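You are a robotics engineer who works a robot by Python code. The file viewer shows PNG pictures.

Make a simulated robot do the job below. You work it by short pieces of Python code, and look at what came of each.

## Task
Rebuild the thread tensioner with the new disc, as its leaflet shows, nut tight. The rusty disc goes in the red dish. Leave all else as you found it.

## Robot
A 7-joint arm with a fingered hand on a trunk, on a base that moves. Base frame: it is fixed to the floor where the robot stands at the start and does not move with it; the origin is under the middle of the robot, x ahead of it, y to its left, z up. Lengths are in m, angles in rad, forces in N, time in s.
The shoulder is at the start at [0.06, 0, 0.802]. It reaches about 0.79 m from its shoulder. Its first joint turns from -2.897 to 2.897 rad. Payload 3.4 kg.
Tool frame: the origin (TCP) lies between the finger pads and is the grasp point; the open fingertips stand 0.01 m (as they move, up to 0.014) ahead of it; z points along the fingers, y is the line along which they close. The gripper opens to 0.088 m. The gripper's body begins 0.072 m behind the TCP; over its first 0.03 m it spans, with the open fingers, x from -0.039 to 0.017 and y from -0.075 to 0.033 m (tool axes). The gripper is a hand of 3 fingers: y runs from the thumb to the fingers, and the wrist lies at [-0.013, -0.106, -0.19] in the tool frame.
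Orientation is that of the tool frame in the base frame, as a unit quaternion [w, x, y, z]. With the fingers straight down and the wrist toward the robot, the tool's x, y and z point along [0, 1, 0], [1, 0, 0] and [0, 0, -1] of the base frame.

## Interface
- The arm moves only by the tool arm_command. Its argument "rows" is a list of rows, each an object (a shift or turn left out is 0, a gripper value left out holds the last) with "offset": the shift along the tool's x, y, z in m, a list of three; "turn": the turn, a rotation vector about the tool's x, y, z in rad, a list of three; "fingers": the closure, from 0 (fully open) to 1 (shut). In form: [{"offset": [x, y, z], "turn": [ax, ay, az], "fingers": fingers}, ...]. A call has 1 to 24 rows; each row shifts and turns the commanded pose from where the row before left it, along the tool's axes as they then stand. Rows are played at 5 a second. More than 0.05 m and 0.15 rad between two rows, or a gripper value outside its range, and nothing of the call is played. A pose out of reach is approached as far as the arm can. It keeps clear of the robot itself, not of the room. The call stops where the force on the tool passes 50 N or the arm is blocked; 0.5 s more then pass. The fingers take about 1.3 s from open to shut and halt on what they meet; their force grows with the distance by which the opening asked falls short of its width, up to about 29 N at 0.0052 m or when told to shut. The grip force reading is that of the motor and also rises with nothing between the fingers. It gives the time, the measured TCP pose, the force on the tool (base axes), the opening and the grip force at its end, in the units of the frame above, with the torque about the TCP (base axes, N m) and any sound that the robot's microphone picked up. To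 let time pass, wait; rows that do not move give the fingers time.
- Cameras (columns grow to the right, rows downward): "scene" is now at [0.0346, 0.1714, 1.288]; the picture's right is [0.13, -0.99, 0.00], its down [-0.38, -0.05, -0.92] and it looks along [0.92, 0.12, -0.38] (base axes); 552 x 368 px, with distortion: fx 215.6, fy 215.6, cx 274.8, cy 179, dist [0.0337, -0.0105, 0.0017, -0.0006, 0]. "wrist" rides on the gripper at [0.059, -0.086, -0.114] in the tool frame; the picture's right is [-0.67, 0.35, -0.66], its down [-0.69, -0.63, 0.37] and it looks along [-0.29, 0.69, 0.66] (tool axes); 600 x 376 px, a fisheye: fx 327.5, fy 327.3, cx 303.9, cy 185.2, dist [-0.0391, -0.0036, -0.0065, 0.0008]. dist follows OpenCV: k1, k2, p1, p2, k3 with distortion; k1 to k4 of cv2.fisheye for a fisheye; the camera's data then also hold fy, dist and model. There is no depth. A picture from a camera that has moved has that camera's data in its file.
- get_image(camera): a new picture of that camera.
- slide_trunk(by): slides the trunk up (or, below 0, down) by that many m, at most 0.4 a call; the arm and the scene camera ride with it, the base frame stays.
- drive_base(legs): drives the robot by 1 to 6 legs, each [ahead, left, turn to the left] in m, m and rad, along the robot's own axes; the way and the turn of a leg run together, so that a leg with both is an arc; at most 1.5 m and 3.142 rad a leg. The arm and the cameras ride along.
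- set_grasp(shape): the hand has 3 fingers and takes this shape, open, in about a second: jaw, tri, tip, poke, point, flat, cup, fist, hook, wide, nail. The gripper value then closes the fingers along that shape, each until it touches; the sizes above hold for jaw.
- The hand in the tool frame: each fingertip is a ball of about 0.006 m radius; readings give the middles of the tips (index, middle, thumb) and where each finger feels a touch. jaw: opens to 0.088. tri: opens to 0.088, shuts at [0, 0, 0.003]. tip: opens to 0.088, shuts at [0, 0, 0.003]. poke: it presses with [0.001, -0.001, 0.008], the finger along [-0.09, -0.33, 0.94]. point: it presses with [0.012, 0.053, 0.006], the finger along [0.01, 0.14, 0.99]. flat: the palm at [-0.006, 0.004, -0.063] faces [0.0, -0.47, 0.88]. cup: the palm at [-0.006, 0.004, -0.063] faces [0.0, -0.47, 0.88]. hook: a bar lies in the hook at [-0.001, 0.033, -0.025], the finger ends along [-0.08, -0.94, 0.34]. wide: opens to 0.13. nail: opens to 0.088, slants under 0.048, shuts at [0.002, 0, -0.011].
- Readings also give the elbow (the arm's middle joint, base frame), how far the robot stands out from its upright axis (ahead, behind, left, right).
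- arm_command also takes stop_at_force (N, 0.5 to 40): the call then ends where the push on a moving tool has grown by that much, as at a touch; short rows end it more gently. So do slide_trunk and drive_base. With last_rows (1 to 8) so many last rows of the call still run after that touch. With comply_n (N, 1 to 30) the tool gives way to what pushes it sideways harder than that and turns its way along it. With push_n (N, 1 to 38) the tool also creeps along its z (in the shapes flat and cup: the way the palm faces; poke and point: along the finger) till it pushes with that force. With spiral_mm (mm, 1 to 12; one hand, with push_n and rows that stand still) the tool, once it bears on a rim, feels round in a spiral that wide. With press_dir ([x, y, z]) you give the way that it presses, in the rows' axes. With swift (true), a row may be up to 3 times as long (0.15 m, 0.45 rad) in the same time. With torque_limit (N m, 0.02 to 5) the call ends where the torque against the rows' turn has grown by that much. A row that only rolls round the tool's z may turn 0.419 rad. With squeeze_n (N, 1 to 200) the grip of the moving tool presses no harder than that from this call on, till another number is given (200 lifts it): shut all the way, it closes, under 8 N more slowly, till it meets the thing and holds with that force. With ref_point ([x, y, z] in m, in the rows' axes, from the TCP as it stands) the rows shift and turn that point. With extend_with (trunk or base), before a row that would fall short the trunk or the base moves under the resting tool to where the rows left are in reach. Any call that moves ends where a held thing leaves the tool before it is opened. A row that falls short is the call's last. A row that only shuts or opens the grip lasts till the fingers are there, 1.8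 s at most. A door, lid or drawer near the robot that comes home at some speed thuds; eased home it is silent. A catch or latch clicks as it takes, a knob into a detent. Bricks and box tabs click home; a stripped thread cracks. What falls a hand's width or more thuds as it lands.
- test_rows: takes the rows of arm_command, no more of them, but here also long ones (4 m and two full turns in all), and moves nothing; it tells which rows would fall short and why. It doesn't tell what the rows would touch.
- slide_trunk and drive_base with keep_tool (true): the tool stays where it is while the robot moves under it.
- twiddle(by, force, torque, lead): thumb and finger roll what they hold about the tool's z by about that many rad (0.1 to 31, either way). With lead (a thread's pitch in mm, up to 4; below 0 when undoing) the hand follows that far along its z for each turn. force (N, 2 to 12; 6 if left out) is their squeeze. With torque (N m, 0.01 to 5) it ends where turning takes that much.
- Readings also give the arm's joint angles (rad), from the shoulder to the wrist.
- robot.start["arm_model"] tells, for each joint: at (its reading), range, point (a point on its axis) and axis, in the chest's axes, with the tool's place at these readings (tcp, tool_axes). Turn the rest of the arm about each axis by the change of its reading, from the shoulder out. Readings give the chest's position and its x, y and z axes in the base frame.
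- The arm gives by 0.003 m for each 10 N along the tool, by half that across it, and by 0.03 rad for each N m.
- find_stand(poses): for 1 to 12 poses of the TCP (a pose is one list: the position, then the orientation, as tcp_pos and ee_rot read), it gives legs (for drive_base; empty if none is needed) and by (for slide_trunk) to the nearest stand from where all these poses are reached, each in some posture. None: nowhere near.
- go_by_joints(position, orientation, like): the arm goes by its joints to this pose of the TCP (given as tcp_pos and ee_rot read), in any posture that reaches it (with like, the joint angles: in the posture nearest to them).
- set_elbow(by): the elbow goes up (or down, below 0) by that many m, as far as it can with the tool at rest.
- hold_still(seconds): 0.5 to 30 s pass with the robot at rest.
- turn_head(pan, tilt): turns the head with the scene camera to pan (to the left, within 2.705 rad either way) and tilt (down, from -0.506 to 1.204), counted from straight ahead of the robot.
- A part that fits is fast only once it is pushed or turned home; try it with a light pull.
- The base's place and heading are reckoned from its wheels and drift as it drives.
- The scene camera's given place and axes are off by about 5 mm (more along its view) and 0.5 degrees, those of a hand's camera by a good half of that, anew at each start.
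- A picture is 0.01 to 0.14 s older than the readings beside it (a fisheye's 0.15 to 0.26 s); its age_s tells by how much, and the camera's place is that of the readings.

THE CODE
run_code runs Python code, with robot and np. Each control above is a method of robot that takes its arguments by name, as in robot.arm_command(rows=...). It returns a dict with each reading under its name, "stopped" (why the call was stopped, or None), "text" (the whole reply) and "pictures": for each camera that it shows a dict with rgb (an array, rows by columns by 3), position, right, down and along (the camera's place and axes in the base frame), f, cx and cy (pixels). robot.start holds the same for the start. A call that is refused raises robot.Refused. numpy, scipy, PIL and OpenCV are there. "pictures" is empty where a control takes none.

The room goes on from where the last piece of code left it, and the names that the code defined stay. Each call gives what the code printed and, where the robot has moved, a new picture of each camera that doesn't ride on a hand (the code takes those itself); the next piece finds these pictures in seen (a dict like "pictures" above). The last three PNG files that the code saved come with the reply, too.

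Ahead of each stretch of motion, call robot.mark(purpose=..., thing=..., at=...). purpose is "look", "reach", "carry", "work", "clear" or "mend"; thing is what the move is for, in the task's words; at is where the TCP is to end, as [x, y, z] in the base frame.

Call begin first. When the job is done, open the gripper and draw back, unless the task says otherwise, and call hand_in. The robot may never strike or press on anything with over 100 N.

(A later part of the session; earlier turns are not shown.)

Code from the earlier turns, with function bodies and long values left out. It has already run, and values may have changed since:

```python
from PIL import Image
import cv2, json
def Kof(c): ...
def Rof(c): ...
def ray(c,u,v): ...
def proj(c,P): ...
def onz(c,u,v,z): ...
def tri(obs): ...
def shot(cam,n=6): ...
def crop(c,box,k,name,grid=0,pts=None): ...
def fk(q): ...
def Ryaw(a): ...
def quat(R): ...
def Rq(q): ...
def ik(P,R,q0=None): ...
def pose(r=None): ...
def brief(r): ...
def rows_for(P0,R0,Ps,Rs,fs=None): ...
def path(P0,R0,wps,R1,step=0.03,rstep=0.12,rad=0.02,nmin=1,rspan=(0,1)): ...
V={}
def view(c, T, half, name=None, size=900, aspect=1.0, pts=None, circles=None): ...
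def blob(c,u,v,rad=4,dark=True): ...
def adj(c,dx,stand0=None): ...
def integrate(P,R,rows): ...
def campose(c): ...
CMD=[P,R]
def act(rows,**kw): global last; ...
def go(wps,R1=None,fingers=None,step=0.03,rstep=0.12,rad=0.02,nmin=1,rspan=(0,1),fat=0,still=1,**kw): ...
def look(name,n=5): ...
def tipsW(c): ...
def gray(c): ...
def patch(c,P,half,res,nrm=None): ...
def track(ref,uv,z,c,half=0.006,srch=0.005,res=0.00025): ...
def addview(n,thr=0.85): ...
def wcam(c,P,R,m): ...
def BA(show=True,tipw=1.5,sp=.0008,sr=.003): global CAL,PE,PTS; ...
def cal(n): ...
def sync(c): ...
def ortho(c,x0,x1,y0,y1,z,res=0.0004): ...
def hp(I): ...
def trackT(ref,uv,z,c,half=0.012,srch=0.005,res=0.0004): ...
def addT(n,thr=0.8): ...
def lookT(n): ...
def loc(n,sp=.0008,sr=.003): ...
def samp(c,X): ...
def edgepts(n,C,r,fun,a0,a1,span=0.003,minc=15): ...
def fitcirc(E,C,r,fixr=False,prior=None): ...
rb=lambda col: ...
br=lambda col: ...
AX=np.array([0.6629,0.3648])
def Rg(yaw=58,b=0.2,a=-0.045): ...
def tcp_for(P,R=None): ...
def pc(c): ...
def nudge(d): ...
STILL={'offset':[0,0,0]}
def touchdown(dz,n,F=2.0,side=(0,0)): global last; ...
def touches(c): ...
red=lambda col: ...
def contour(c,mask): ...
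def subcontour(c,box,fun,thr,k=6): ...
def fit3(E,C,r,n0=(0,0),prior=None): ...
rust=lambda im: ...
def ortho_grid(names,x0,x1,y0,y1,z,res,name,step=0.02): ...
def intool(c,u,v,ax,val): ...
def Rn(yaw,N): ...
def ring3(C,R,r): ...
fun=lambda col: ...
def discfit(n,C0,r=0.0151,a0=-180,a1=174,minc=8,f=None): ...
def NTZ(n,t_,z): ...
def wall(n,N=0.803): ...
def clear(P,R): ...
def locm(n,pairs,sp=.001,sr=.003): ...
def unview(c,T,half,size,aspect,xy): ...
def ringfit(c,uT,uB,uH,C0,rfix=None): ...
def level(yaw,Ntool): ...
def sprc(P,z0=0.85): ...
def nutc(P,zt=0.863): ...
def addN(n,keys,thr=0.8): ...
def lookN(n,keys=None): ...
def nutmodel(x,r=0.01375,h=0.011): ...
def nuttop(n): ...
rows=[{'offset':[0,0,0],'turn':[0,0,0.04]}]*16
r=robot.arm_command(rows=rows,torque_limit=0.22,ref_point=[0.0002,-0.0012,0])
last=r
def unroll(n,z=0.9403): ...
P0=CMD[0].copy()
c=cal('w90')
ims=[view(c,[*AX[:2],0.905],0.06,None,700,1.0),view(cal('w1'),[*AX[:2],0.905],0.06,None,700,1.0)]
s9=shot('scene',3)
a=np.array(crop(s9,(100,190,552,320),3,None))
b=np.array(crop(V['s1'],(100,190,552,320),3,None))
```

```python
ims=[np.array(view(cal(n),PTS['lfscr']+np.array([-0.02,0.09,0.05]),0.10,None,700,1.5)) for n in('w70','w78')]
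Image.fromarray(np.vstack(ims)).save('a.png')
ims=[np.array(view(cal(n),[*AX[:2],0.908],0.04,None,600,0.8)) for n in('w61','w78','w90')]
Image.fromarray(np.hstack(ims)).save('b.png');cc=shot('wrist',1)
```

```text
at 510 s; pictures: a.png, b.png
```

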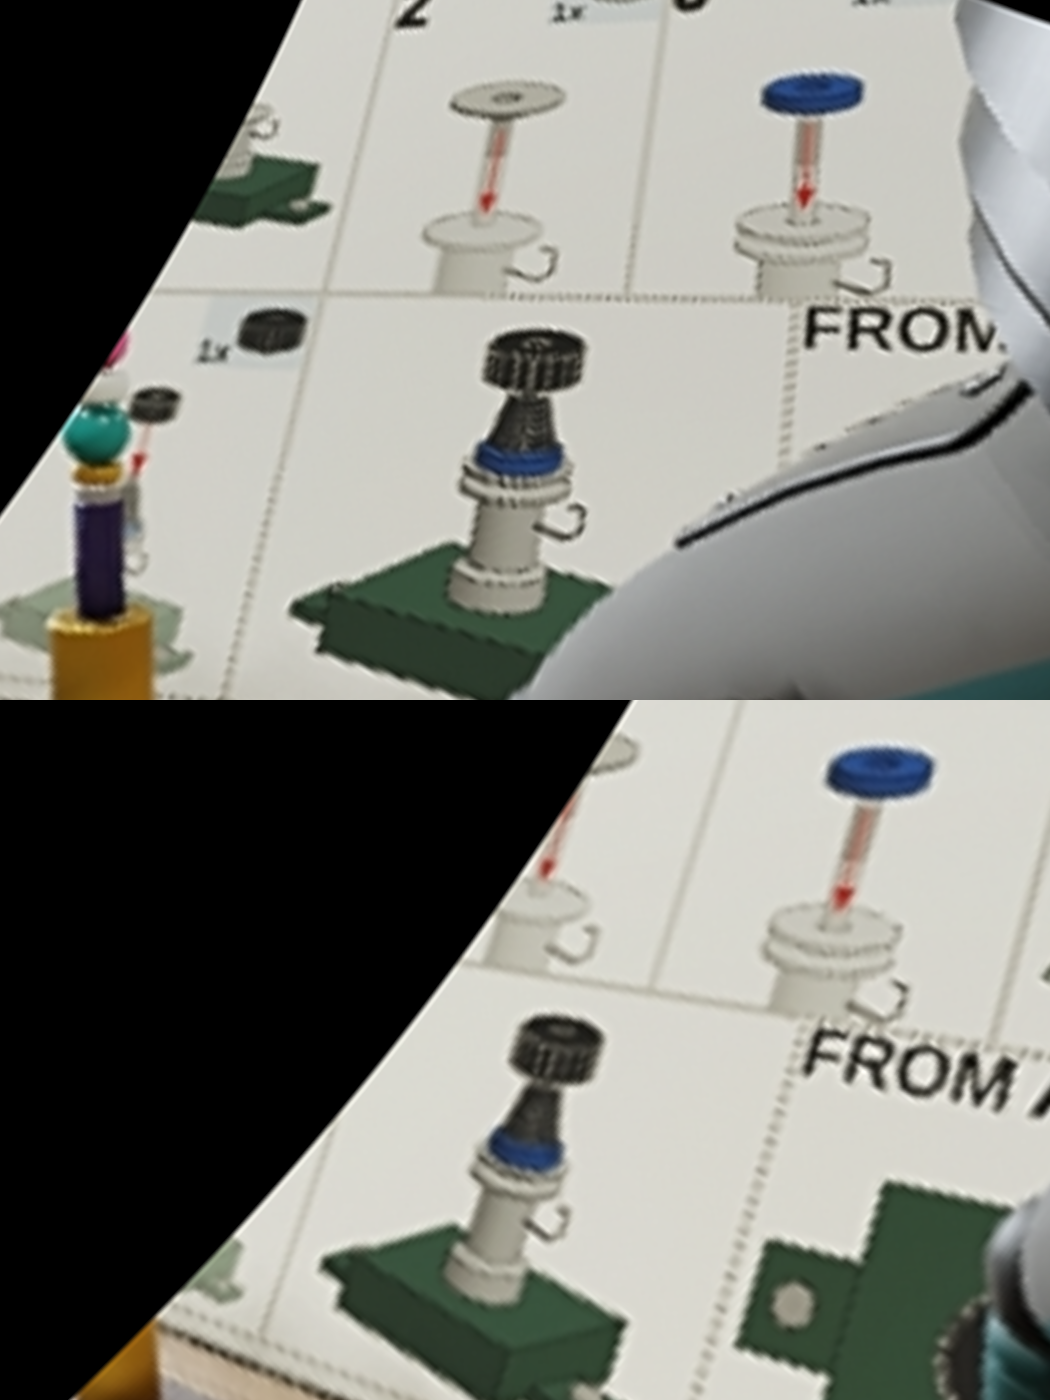

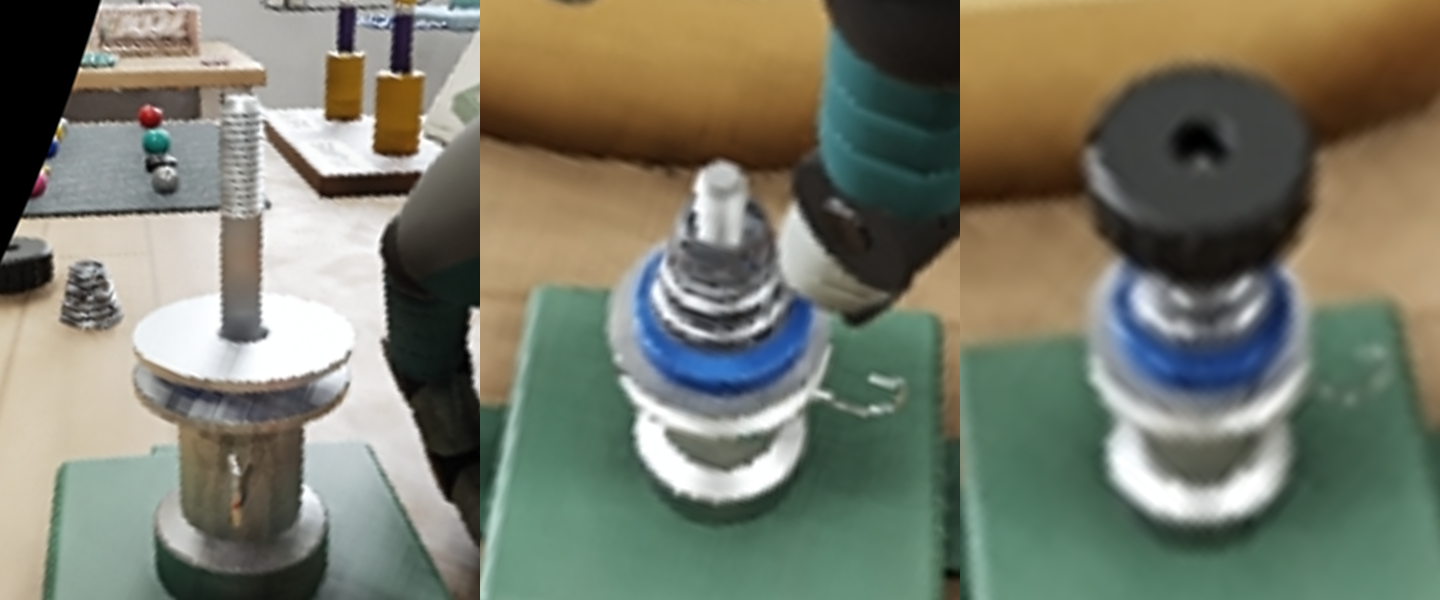

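Request:
hand_in()

```text
Handed in.
```

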